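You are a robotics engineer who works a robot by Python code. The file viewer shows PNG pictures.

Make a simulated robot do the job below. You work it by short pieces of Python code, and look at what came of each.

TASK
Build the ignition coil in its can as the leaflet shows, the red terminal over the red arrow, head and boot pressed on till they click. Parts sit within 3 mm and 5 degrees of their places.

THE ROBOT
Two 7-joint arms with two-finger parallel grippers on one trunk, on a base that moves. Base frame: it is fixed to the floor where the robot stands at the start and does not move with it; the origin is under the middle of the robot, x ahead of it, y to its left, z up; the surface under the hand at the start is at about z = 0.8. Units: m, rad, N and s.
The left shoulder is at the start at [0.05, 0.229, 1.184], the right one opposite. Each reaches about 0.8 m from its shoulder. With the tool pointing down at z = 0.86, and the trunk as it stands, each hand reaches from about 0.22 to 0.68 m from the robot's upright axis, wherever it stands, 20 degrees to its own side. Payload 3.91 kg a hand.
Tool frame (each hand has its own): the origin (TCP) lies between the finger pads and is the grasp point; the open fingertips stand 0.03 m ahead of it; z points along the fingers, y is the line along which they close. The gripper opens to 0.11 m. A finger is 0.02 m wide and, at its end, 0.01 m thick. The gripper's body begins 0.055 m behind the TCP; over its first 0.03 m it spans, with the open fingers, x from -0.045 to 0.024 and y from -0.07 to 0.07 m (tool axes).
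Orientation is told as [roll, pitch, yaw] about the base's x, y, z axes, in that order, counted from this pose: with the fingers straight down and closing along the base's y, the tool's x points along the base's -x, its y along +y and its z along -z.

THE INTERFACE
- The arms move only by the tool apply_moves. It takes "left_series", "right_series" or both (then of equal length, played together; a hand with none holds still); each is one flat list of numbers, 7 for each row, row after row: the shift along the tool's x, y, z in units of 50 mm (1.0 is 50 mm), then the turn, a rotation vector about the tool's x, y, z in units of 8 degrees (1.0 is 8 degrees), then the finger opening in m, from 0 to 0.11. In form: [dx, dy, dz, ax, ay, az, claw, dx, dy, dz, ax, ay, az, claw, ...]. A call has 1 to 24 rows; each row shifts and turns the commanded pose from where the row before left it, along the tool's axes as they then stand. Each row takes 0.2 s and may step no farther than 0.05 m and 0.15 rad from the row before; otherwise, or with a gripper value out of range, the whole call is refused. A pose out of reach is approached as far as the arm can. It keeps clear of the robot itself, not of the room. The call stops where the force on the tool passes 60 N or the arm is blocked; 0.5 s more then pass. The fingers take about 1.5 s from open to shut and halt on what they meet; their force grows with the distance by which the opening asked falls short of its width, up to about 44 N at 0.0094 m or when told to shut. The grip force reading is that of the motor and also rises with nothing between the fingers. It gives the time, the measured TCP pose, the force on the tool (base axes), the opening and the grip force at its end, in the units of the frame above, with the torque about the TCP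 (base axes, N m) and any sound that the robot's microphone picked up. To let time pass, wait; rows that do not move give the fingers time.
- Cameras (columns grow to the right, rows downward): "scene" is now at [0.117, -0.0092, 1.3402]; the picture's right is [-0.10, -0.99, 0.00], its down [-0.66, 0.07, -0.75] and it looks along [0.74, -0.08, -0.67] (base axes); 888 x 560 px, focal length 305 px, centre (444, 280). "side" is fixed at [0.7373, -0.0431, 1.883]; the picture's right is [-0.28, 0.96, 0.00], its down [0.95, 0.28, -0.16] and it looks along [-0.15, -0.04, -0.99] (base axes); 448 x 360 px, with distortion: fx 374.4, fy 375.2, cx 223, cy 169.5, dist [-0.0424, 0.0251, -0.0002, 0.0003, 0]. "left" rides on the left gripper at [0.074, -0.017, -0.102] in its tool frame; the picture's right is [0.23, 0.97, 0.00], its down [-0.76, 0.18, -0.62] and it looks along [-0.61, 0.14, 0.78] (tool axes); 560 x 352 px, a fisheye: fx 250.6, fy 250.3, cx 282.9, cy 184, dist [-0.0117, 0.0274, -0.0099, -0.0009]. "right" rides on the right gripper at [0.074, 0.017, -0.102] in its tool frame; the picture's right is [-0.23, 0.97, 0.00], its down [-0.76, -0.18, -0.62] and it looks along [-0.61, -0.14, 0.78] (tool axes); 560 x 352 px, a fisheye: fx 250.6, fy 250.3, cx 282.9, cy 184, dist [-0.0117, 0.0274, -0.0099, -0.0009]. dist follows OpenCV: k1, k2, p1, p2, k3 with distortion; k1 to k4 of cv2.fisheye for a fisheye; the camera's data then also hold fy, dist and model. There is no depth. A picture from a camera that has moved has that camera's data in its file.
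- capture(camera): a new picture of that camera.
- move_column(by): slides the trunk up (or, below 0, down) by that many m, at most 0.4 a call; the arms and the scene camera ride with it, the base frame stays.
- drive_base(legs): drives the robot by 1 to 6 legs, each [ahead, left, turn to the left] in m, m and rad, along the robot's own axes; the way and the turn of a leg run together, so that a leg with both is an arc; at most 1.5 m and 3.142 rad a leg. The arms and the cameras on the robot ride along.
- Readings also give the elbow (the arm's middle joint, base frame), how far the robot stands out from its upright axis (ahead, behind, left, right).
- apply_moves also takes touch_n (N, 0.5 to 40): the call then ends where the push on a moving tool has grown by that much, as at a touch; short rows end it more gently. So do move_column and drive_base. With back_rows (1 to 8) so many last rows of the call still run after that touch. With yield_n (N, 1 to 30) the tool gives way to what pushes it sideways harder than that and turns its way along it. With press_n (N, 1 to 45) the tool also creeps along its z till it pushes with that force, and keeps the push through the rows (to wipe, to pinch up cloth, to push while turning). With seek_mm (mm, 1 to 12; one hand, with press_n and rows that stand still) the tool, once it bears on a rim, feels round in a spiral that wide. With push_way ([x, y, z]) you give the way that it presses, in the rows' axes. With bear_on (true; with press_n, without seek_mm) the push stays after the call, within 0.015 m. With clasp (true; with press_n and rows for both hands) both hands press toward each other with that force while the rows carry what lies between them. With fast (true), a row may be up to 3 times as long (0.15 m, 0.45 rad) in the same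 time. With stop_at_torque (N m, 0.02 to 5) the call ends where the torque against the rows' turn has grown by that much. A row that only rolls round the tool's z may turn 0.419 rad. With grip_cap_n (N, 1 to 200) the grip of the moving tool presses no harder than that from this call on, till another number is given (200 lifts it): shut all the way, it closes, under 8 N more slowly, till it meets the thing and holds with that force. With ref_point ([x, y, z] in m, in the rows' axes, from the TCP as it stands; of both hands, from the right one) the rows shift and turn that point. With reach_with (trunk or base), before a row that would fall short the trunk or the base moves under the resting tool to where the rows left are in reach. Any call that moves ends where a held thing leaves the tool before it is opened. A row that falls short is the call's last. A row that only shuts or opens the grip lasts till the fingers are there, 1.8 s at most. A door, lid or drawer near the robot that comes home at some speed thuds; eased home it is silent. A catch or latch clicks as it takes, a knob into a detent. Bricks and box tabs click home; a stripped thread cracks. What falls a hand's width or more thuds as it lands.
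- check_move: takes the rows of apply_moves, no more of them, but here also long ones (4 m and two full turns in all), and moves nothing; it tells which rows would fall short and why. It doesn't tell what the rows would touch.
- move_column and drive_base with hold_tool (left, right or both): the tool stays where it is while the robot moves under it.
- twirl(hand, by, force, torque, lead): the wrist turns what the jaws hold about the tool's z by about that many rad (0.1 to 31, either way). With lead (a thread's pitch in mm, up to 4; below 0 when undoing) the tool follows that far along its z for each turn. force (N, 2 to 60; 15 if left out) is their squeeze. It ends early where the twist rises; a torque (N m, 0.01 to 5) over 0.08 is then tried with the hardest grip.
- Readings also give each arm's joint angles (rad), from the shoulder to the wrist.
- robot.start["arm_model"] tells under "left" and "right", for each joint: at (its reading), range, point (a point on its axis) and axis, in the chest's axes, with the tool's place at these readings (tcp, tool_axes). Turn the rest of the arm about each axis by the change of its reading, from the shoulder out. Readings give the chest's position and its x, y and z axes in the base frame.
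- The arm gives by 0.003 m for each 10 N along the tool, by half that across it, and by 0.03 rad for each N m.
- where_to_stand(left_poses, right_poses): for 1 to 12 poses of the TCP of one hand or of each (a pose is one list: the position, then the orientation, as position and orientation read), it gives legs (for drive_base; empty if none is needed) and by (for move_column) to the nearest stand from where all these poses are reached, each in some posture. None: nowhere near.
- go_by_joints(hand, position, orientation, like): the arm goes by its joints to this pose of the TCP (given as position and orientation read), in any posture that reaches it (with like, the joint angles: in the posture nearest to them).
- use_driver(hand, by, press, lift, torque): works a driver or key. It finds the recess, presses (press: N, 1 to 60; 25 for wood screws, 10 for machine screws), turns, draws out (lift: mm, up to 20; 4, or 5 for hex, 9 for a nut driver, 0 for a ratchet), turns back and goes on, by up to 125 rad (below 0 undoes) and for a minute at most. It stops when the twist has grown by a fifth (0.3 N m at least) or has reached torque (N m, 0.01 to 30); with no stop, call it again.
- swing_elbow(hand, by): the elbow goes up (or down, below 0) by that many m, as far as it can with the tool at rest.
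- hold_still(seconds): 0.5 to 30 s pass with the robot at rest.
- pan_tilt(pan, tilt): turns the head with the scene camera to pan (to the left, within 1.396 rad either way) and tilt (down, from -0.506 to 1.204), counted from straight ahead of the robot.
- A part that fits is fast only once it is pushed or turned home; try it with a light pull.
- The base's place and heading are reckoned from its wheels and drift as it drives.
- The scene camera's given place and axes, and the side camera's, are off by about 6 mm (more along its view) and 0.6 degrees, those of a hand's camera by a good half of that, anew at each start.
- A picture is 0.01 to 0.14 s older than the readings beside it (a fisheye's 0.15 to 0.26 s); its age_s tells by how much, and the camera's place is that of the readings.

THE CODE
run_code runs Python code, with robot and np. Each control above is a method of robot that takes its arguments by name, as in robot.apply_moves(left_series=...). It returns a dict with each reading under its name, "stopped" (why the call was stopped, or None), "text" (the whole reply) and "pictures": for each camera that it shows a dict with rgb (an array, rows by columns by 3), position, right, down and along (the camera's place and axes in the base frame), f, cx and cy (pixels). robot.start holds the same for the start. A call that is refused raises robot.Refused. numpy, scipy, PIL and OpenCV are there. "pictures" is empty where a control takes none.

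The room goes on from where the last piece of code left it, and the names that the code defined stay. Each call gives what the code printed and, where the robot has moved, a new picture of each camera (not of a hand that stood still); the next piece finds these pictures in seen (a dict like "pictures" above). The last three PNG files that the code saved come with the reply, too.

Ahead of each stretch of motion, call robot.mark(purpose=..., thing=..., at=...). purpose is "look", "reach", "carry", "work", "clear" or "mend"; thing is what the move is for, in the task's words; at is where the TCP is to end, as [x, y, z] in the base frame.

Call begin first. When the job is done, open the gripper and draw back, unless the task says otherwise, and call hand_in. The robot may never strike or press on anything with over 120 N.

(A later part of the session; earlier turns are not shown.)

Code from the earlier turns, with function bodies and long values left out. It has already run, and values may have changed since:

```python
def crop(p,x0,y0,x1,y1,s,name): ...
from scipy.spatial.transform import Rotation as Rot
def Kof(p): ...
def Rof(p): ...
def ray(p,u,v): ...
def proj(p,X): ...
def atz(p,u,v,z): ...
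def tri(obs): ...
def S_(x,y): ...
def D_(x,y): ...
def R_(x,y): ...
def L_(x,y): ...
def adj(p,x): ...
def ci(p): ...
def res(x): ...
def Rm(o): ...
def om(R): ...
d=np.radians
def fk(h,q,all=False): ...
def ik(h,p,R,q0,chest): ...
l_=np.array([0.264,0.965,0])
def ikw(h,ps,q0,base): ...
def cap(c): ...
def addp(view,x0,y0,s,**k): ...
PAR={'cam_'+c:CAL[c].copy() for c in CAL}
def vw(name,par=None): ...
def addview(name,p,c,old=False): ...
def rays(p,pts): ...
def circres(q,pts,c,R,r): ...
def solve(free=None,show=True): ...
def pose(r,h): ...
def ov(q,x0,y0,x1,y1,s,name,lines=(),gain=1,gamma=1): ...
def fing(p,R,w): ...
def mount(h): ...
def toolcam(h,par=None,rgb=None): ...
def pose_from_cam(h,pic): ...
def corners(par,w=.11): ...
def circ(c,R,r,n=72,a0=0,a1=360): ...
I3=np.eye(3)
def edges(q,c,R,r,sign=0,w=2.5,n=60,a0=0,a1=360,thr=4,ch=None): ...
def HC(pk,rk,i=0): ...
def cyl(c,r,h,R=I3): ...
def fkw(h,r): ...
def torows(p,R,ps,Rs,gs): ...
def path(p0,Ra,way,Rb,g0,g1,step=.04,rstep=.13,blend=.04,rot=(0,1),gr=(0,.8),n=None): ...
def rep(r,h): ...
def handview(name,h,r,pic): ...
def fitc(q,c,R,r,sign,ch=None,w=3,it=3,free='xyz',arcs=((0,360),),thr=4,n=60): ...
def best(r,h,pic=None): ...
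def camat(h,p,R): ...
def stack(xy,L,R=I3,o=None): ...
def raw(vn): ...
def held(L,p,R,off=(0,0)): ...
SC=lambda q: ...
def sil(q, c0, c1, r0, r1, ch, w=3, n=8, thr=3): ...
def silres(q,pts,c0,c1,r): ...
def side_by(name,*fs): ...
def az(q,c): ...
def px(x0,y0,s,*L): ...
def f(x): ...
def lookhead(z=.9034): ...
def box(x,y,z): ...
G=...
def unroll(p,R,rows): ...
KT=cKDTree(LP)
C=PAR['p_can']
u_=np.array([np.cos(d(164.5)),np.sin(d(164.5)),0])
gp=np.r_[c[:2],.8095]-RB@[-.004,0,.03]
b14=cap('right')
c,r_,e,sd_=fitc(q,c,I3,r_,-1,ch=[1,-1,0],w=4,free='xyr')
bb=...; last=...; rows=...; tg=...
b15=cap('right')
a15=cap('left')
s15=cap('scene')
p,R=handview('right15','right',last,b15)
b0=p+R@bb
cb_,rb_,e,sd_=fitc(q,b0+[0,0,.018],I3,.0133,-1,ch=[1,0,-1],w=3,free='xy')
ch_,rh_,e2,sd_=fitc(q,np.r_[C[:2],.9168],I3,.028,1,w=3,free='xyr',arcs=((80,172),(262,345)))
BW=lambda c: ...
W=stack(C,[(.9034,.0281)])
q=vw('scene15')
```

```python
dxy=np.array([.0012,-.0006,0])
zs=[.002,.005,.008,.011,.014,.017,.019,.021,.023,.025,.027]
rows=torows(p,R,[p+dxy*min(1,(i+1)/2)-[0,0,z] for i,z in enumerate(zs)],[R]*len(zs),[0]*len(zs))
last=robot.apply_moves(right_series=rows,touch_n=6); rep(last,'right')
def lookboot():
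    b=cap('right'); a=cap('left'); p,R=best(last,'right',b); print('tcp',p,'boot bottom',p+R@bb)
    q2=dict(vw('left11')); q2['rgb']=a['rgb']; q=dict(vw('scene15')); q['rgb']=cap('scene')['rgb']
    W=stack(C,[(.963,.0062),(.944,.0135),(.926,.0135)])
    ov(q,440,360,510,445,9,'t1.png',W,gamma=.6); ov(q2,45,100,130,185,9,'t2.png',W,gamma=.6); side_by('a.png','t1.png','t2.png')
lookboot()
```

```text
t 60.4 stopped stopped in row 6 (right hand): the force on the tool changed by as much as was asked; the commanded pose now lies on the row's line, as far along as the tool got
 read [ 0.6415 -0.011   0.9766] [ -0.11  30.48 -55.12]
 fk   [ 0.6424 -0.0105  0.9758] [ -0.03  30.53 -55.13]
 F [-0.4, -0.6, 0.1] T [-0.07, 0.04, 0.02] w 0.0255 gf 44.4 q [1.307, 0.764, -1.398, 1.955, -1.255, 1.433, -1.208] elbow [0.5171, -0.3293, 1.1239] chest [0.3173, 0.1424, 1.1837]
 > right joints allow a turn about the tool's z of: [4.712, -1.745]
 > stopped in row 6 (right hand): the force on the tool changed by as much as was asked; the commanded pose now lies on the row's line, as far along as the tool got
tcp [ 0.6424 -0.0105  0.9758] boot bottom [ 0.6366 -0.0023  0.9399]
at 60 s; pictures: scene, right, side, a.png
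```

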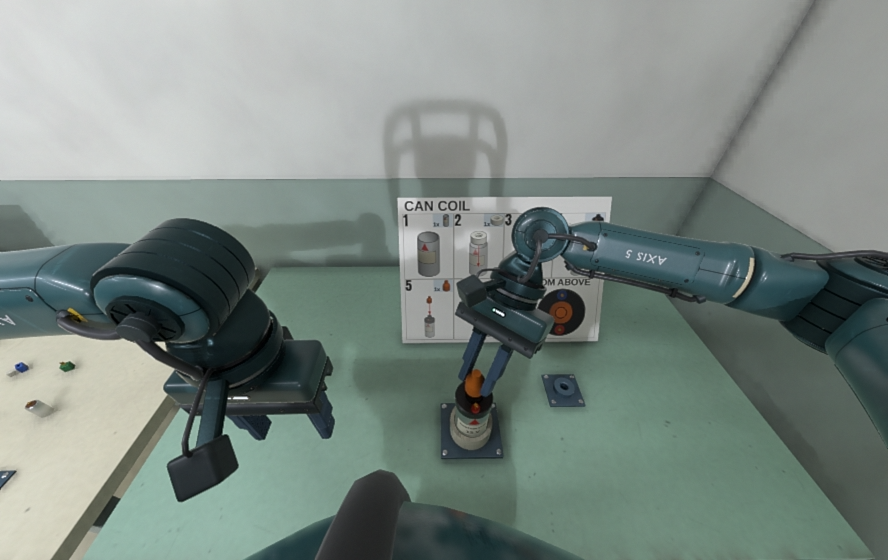

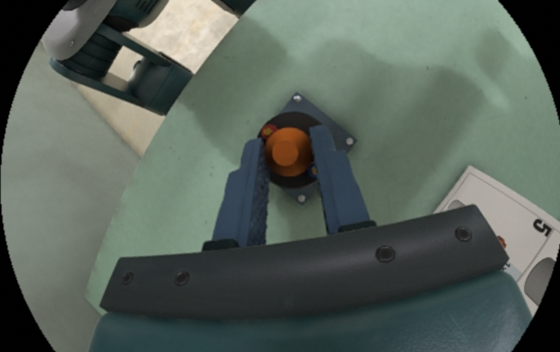

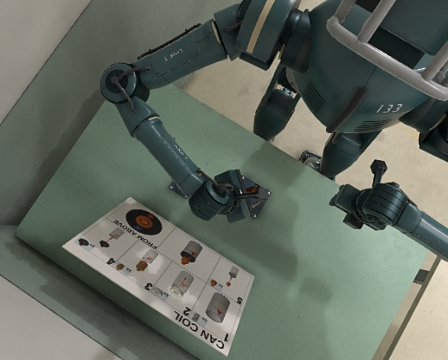

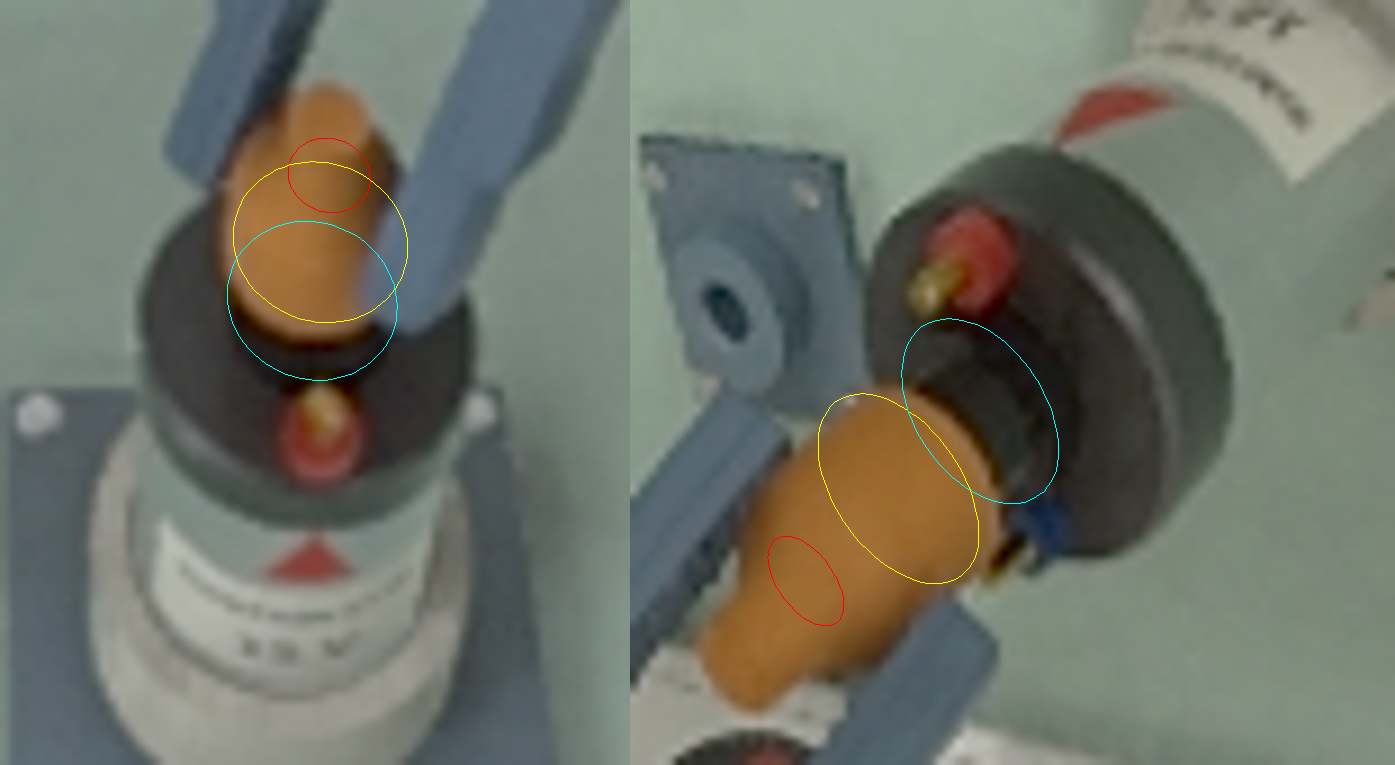

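```python
b16=cap('right'); b16['rgb']=np.mean([cap('right')['rgb'] for i in range(4)],0)
p,R=handview('right16','right',last,b16); q=vw('right16'); b0=p+R@bb
cb_,rb_,e,sd_=fitc(q,b0+[0,0,.018],I3,.0133,-1,w=3,free='xy',arcs=((50,140),(190,320))); print('boot',cb_,rb_,sd_,len(e))
cb2,rb_,e3,sd_=fitc(q,b0+[0,0,.018],I3,.0133,-1,ch=[1,0,-1],w=3,free='xy'); print('boot',cb2,rb_,sd_,len(e3))
cn,rn,e4,sd_=fitc(q,cb_+[0,0,.019],I3,.0062,-1,w=2,free='xy',arcs=((-150,70),),thr=2); print('neck',cn,rn,sd_,len(e4))
ch_,rh_,e2,sd_=fitc(q,np.r_[C[:2],.9168],I3,.028,1,w=3,free='xyr',arcs=((85,190),(262,340))); print('head',ch_,rh_,sd_,len(e2)); print('boot->head',ch_-cb_, C)
TT=[np.r_[ch_[:2],.931]+s*.0208*u_ for s in(1,-1)]
ov(q,235,85,365,210,8,'a.png',BW(cb_)+[circ(ch_,I3,rh_),np.vstack([e,e2,e4])]+SC(q)+[proj(q,TT)],gamma=.6)
q2=dict(vw('left11')); q2['rgb']=cap('left')['rgb']; q3=dict(vw('scene15')); q3['rgb']=cap('scene')['rgb']
W=BW(C)+stack(C,[(.9034,.0281),(.9168,.0281)])
ov(q3,440,360,510,445,9,'t1.png',W,gamma=.6); ov(q2,45,100,130,185,9,'t2.png',W,gamma=.6); side_by('b.png','t1.png','t2.png')
```

```text
boot [ 0.6359 -0.0007  0.9579] 0.0133 0.2838104027575805 24
boot [ 0.6357 -0.0008  0.9579] 0.0133 0.39436844908780183 60
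neck [ 0.6356 -0.0007  0.9769] 0.0062 0.1763916034908229 35
head [ 0.6345 -0.001   0.9168] 0.02743920311405934 0.49215083493419476 28
boot->head [-0.0014 -0.0003 -0.0411] [ 0.6353 -0.0016  0.9034]
at 60 s; pictures: a.png, b.png
```

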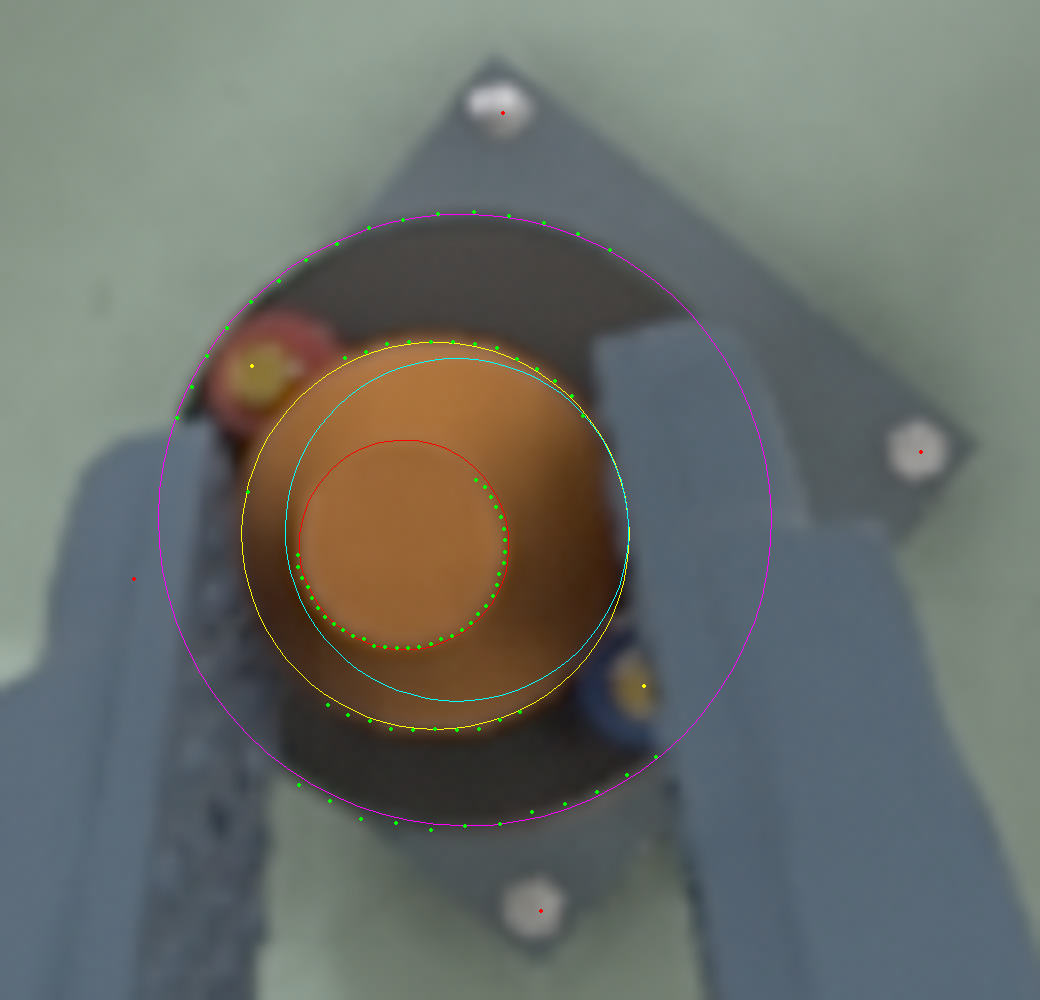

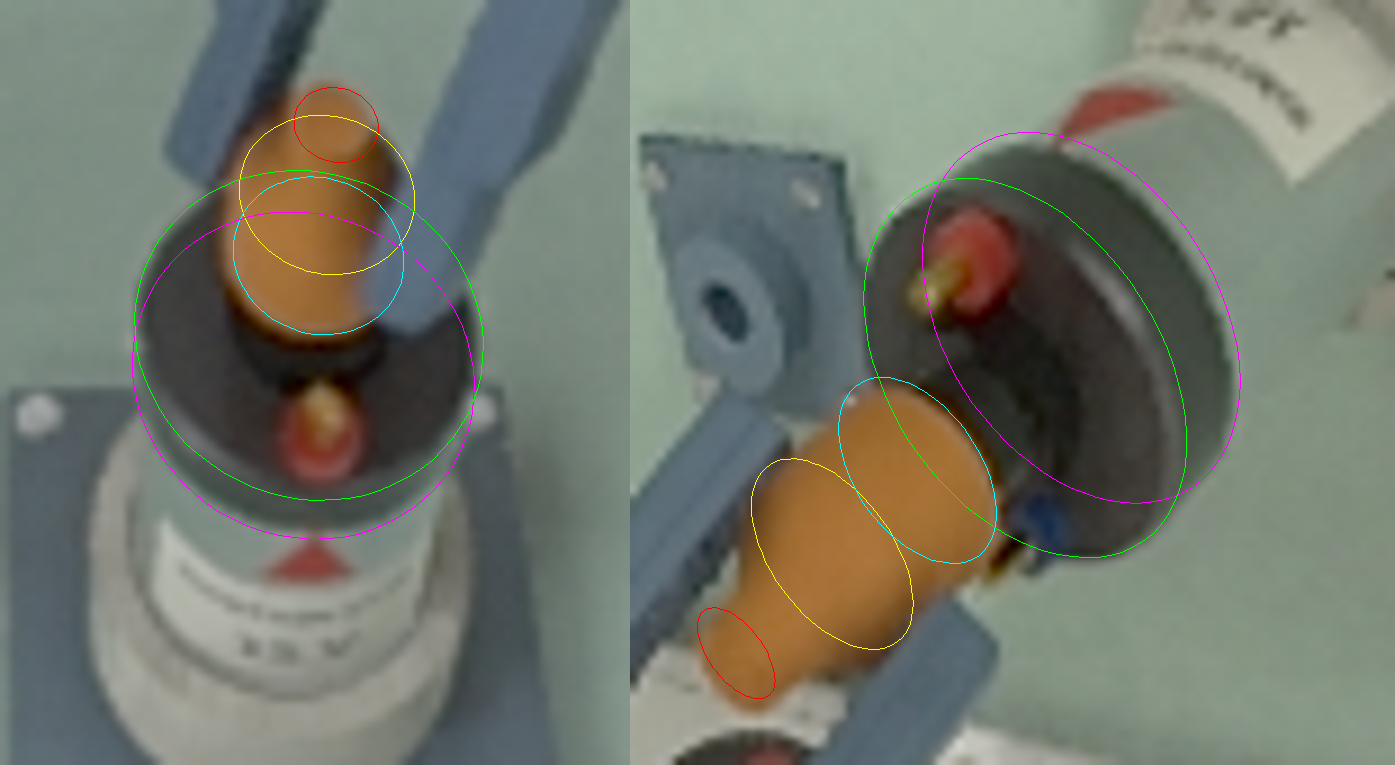

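```python
dxy=np.array([-.0011,-.0006,0])
zs=[-.0004,-.0004,.001,.003,.005,.007,.009,.011,.013,.015,.017]
rows=torows(p,R,[p+dxy-[0,0,z] for i,z in enumerate(zs)],[R]*len(zs),[0]*len(zs))
robot.mark(purpose='work',thing='boot',at=[float(x) for x in p+dxy-[0,0,.014]])
last=robot.apply_moves(right_series=rows,touch_n=8); rep(last,'right')
lookboot()
```

```text
t 62.9 stopped None
 read [ 0.6413 -0.0115  0.9619] [  0.17  30.48 -55.06]
 fk   [ 0.6415 -0.0105  0.9627] [  0.22  30.48 -55.05]
 F [0.9, -0.8, 8.7] T [-0.02, -0.02, 0.02] w 0.0255 gf 43.9 q [1.281, 0.766, -1.41, 1.953, -1.283, 1.412, -1.222] elbow [0.5171, -0.3295, 1.1176] chest [0.3171, 0.1425, 1.1839]
 > right joints allow a turn about the tool's z of: [4.712, -1.745]
 > heard: snap
tcp [ 0.6414 -0.0107  0.9623] boot bottom [ 0.6358 -0.0025  0.9264]
at 63 s; pictures: scene, right, side, a.png
```

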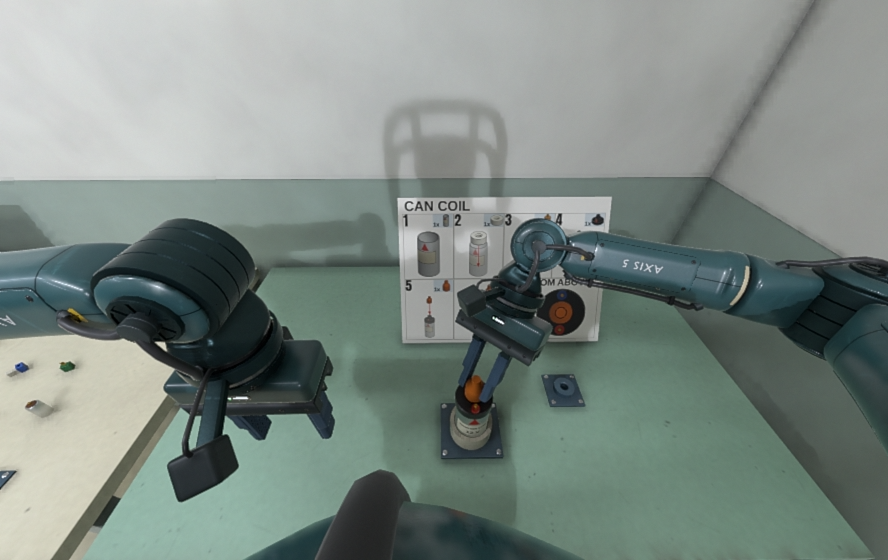

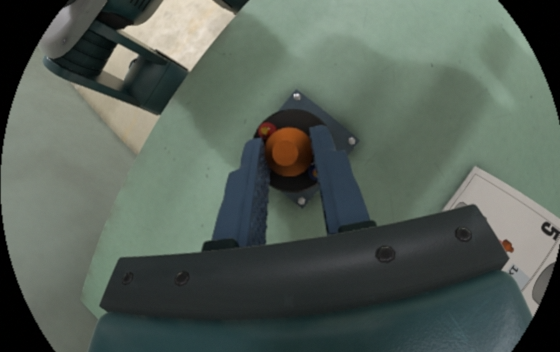

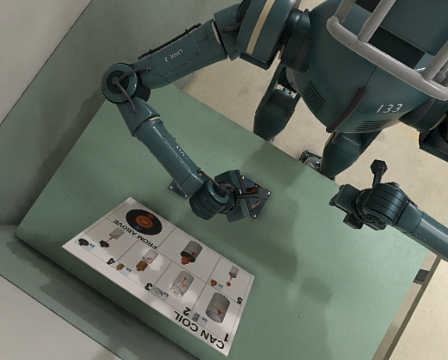

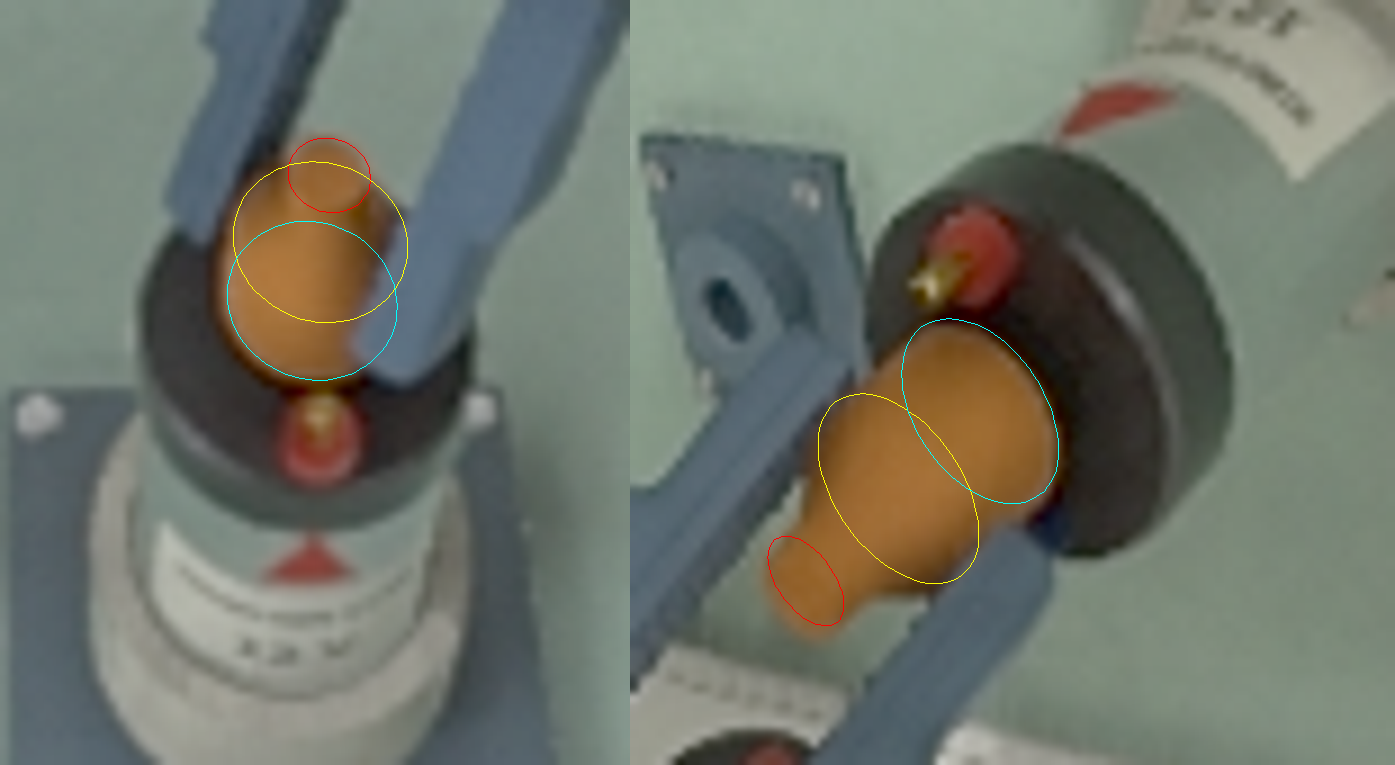

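```python
p,R=best(last,'right')
zs=[.0018,.0036,.0052,.0052,.0052]
last=robot.apply_moves(right_series=torows(p,R,[p+[0,0,z] for z in zs],[R]*5,[0]*5)); rep(last,'right')
print([l for l in last['text'].split('\n') if 'right_mean' in l])
```

```text
t 64.0 stopped None
 read [ 0.6413 -0.0115  0.962 ] [ -0.06  30.48 -55.12]
 fk   [ 0.6412 -0.0105  0.9624] [ -0.02  30.47 -55.2 ]
 F [-0.4, 0.1, -6.7] T [-0.01, -0.05, -0.02] w 0.0255 gf 43.9 q [1.281, 0.766, -1.41, 1.955, -1.283, 1.414, -1.218] elbow [0.516, -0.331, 1.1211] chest [0.3177, 0.1424, 1.1837]
 > right joints allow a turn about the tool's z of: [4.712, -1.745]
['right_mean force: [0.49, 0.16, -5.08]']
at 64 s; pictures: scene, side
```

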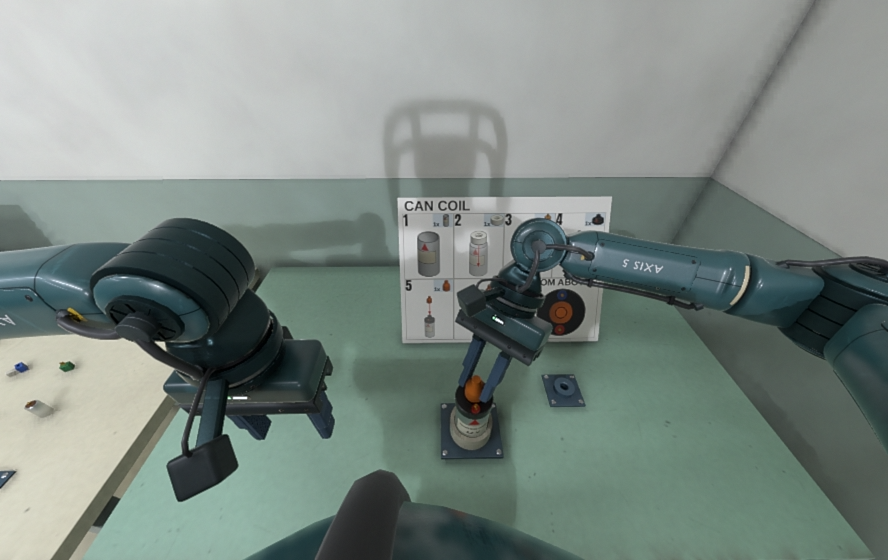

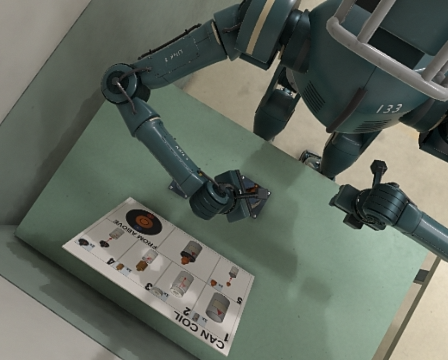

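```python
p,R=best(last,'right'); tg=np.array([.645,-.12,1.06])
robot.mark(purpose='clear',thing='boot',at=list(tg))
last=robot.apply_moves(right_series=[0,0,0,0,0,0,.045]); print(last['right_gripper_width'],last['right_contact_force'])
rows=path(p,R,[p+[.005,-.012,.05],tg],R,.045,.06,step=.035,blend=.03)
last=robot.apply_moves(right_series=rows); rep(last,'right')
```

```text
0.0456 [-0.6, 0.1, 0.8]
t 67.0 stopped None
 read [ 0.6451 -0.1193  1.065 ] [  0.06  30.6  -55.12]
 fk   [ 0.6432 -0.1182  1.0644] [  0.02  30.6  -55.01]
 F [-0.5, -0.1, -0.8] T [-0.01, 0.0, 0.01] w 0.0608 gf 0.1 q [1.419, 0.998, -1.237, 1.89, -1.047, 1.716, -1.382] elbow [0.4628, -0.3713, 1.163] chest [0.3173, 0.1424, 1.1838]
 > right joints allow a turn about the tool's z of: [4.538, -1.745]
at 67 s; pictures: scene, right, side
```

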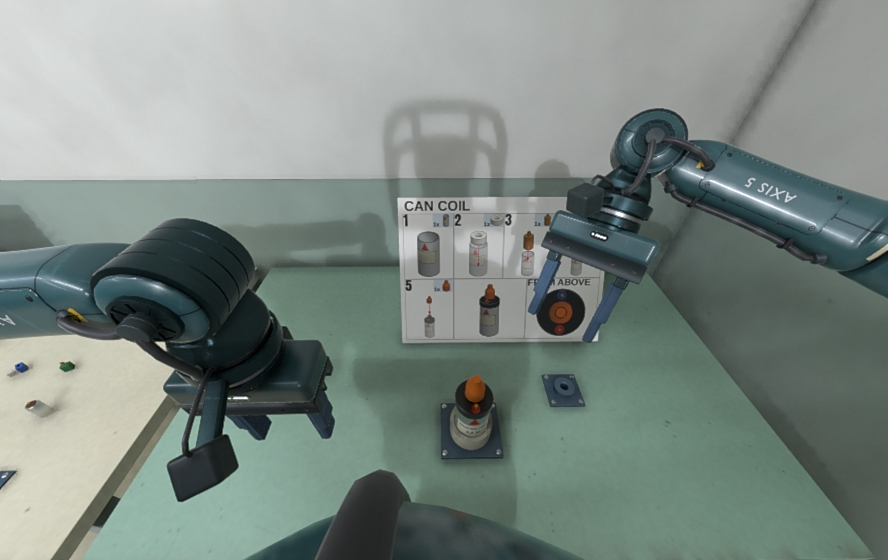

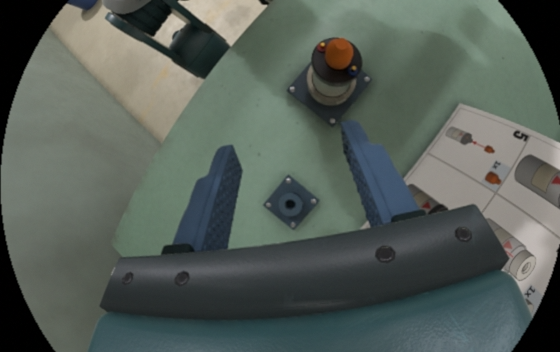

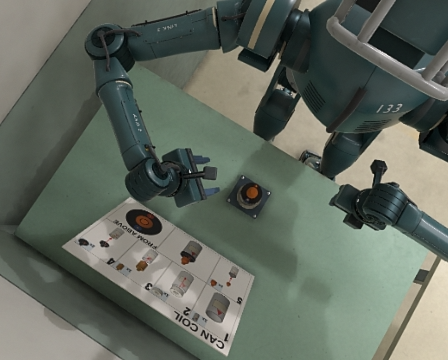

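```python
q2=dict(vw('left13')); q2['rgb']=cap('left')['rgb']; q3=dict(vw('scene13')); q3['rgb']=cap('scene')['rgb']
W=stack(C,[(.963,.0062),(.926,.0135),(.9034,.0281)]); TT=[np.r_[C[:2],.931]+s*.0208*u_ for s in(1,-1)]+[PAR['p_atip']]
ov(q3,435,360,515,465,8,'t1.png',W+[proj(q3,TT)],gamma=.7); ov(q2,45,85,150,190,8,'t2.png',W+[proj(q2,TT)],gamma=.7); side_by('a.png','t1.png','t2.png')
crop(cap('side'),50,130,340,360,4,'b.png')
```

```text
at 67 s; pictures: a.png, b.png
```

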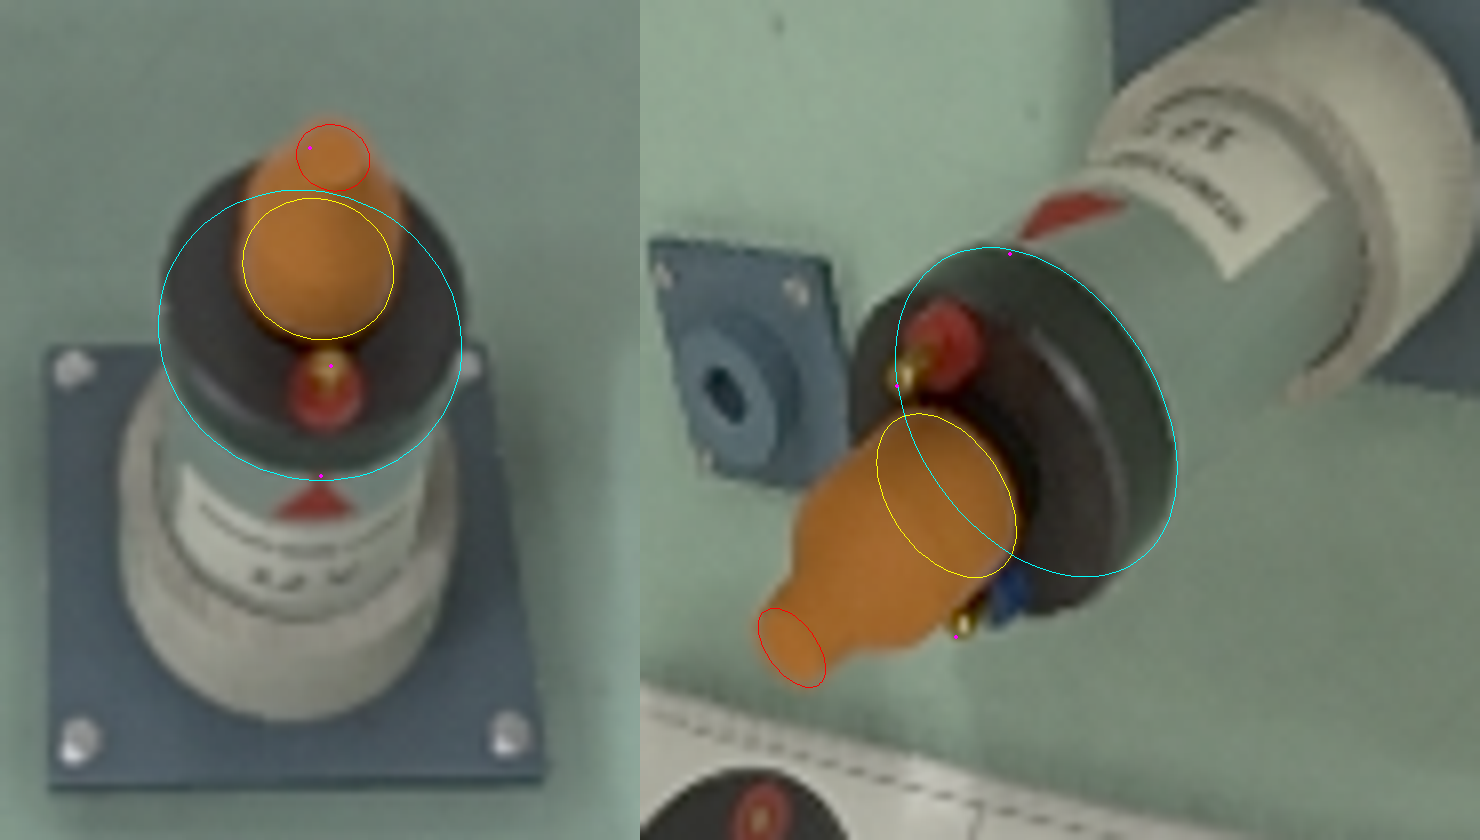

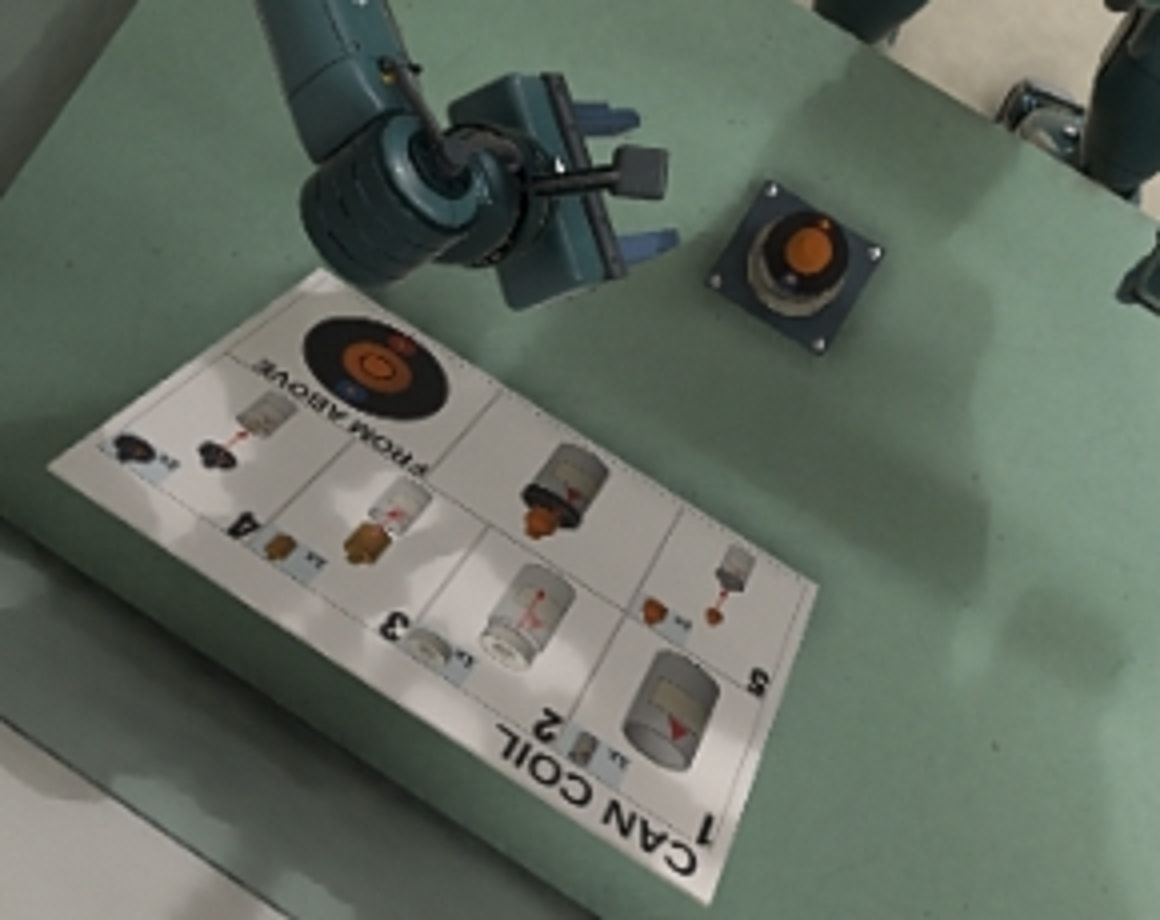

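Request:
hand_in()

```text
Handed in.
```

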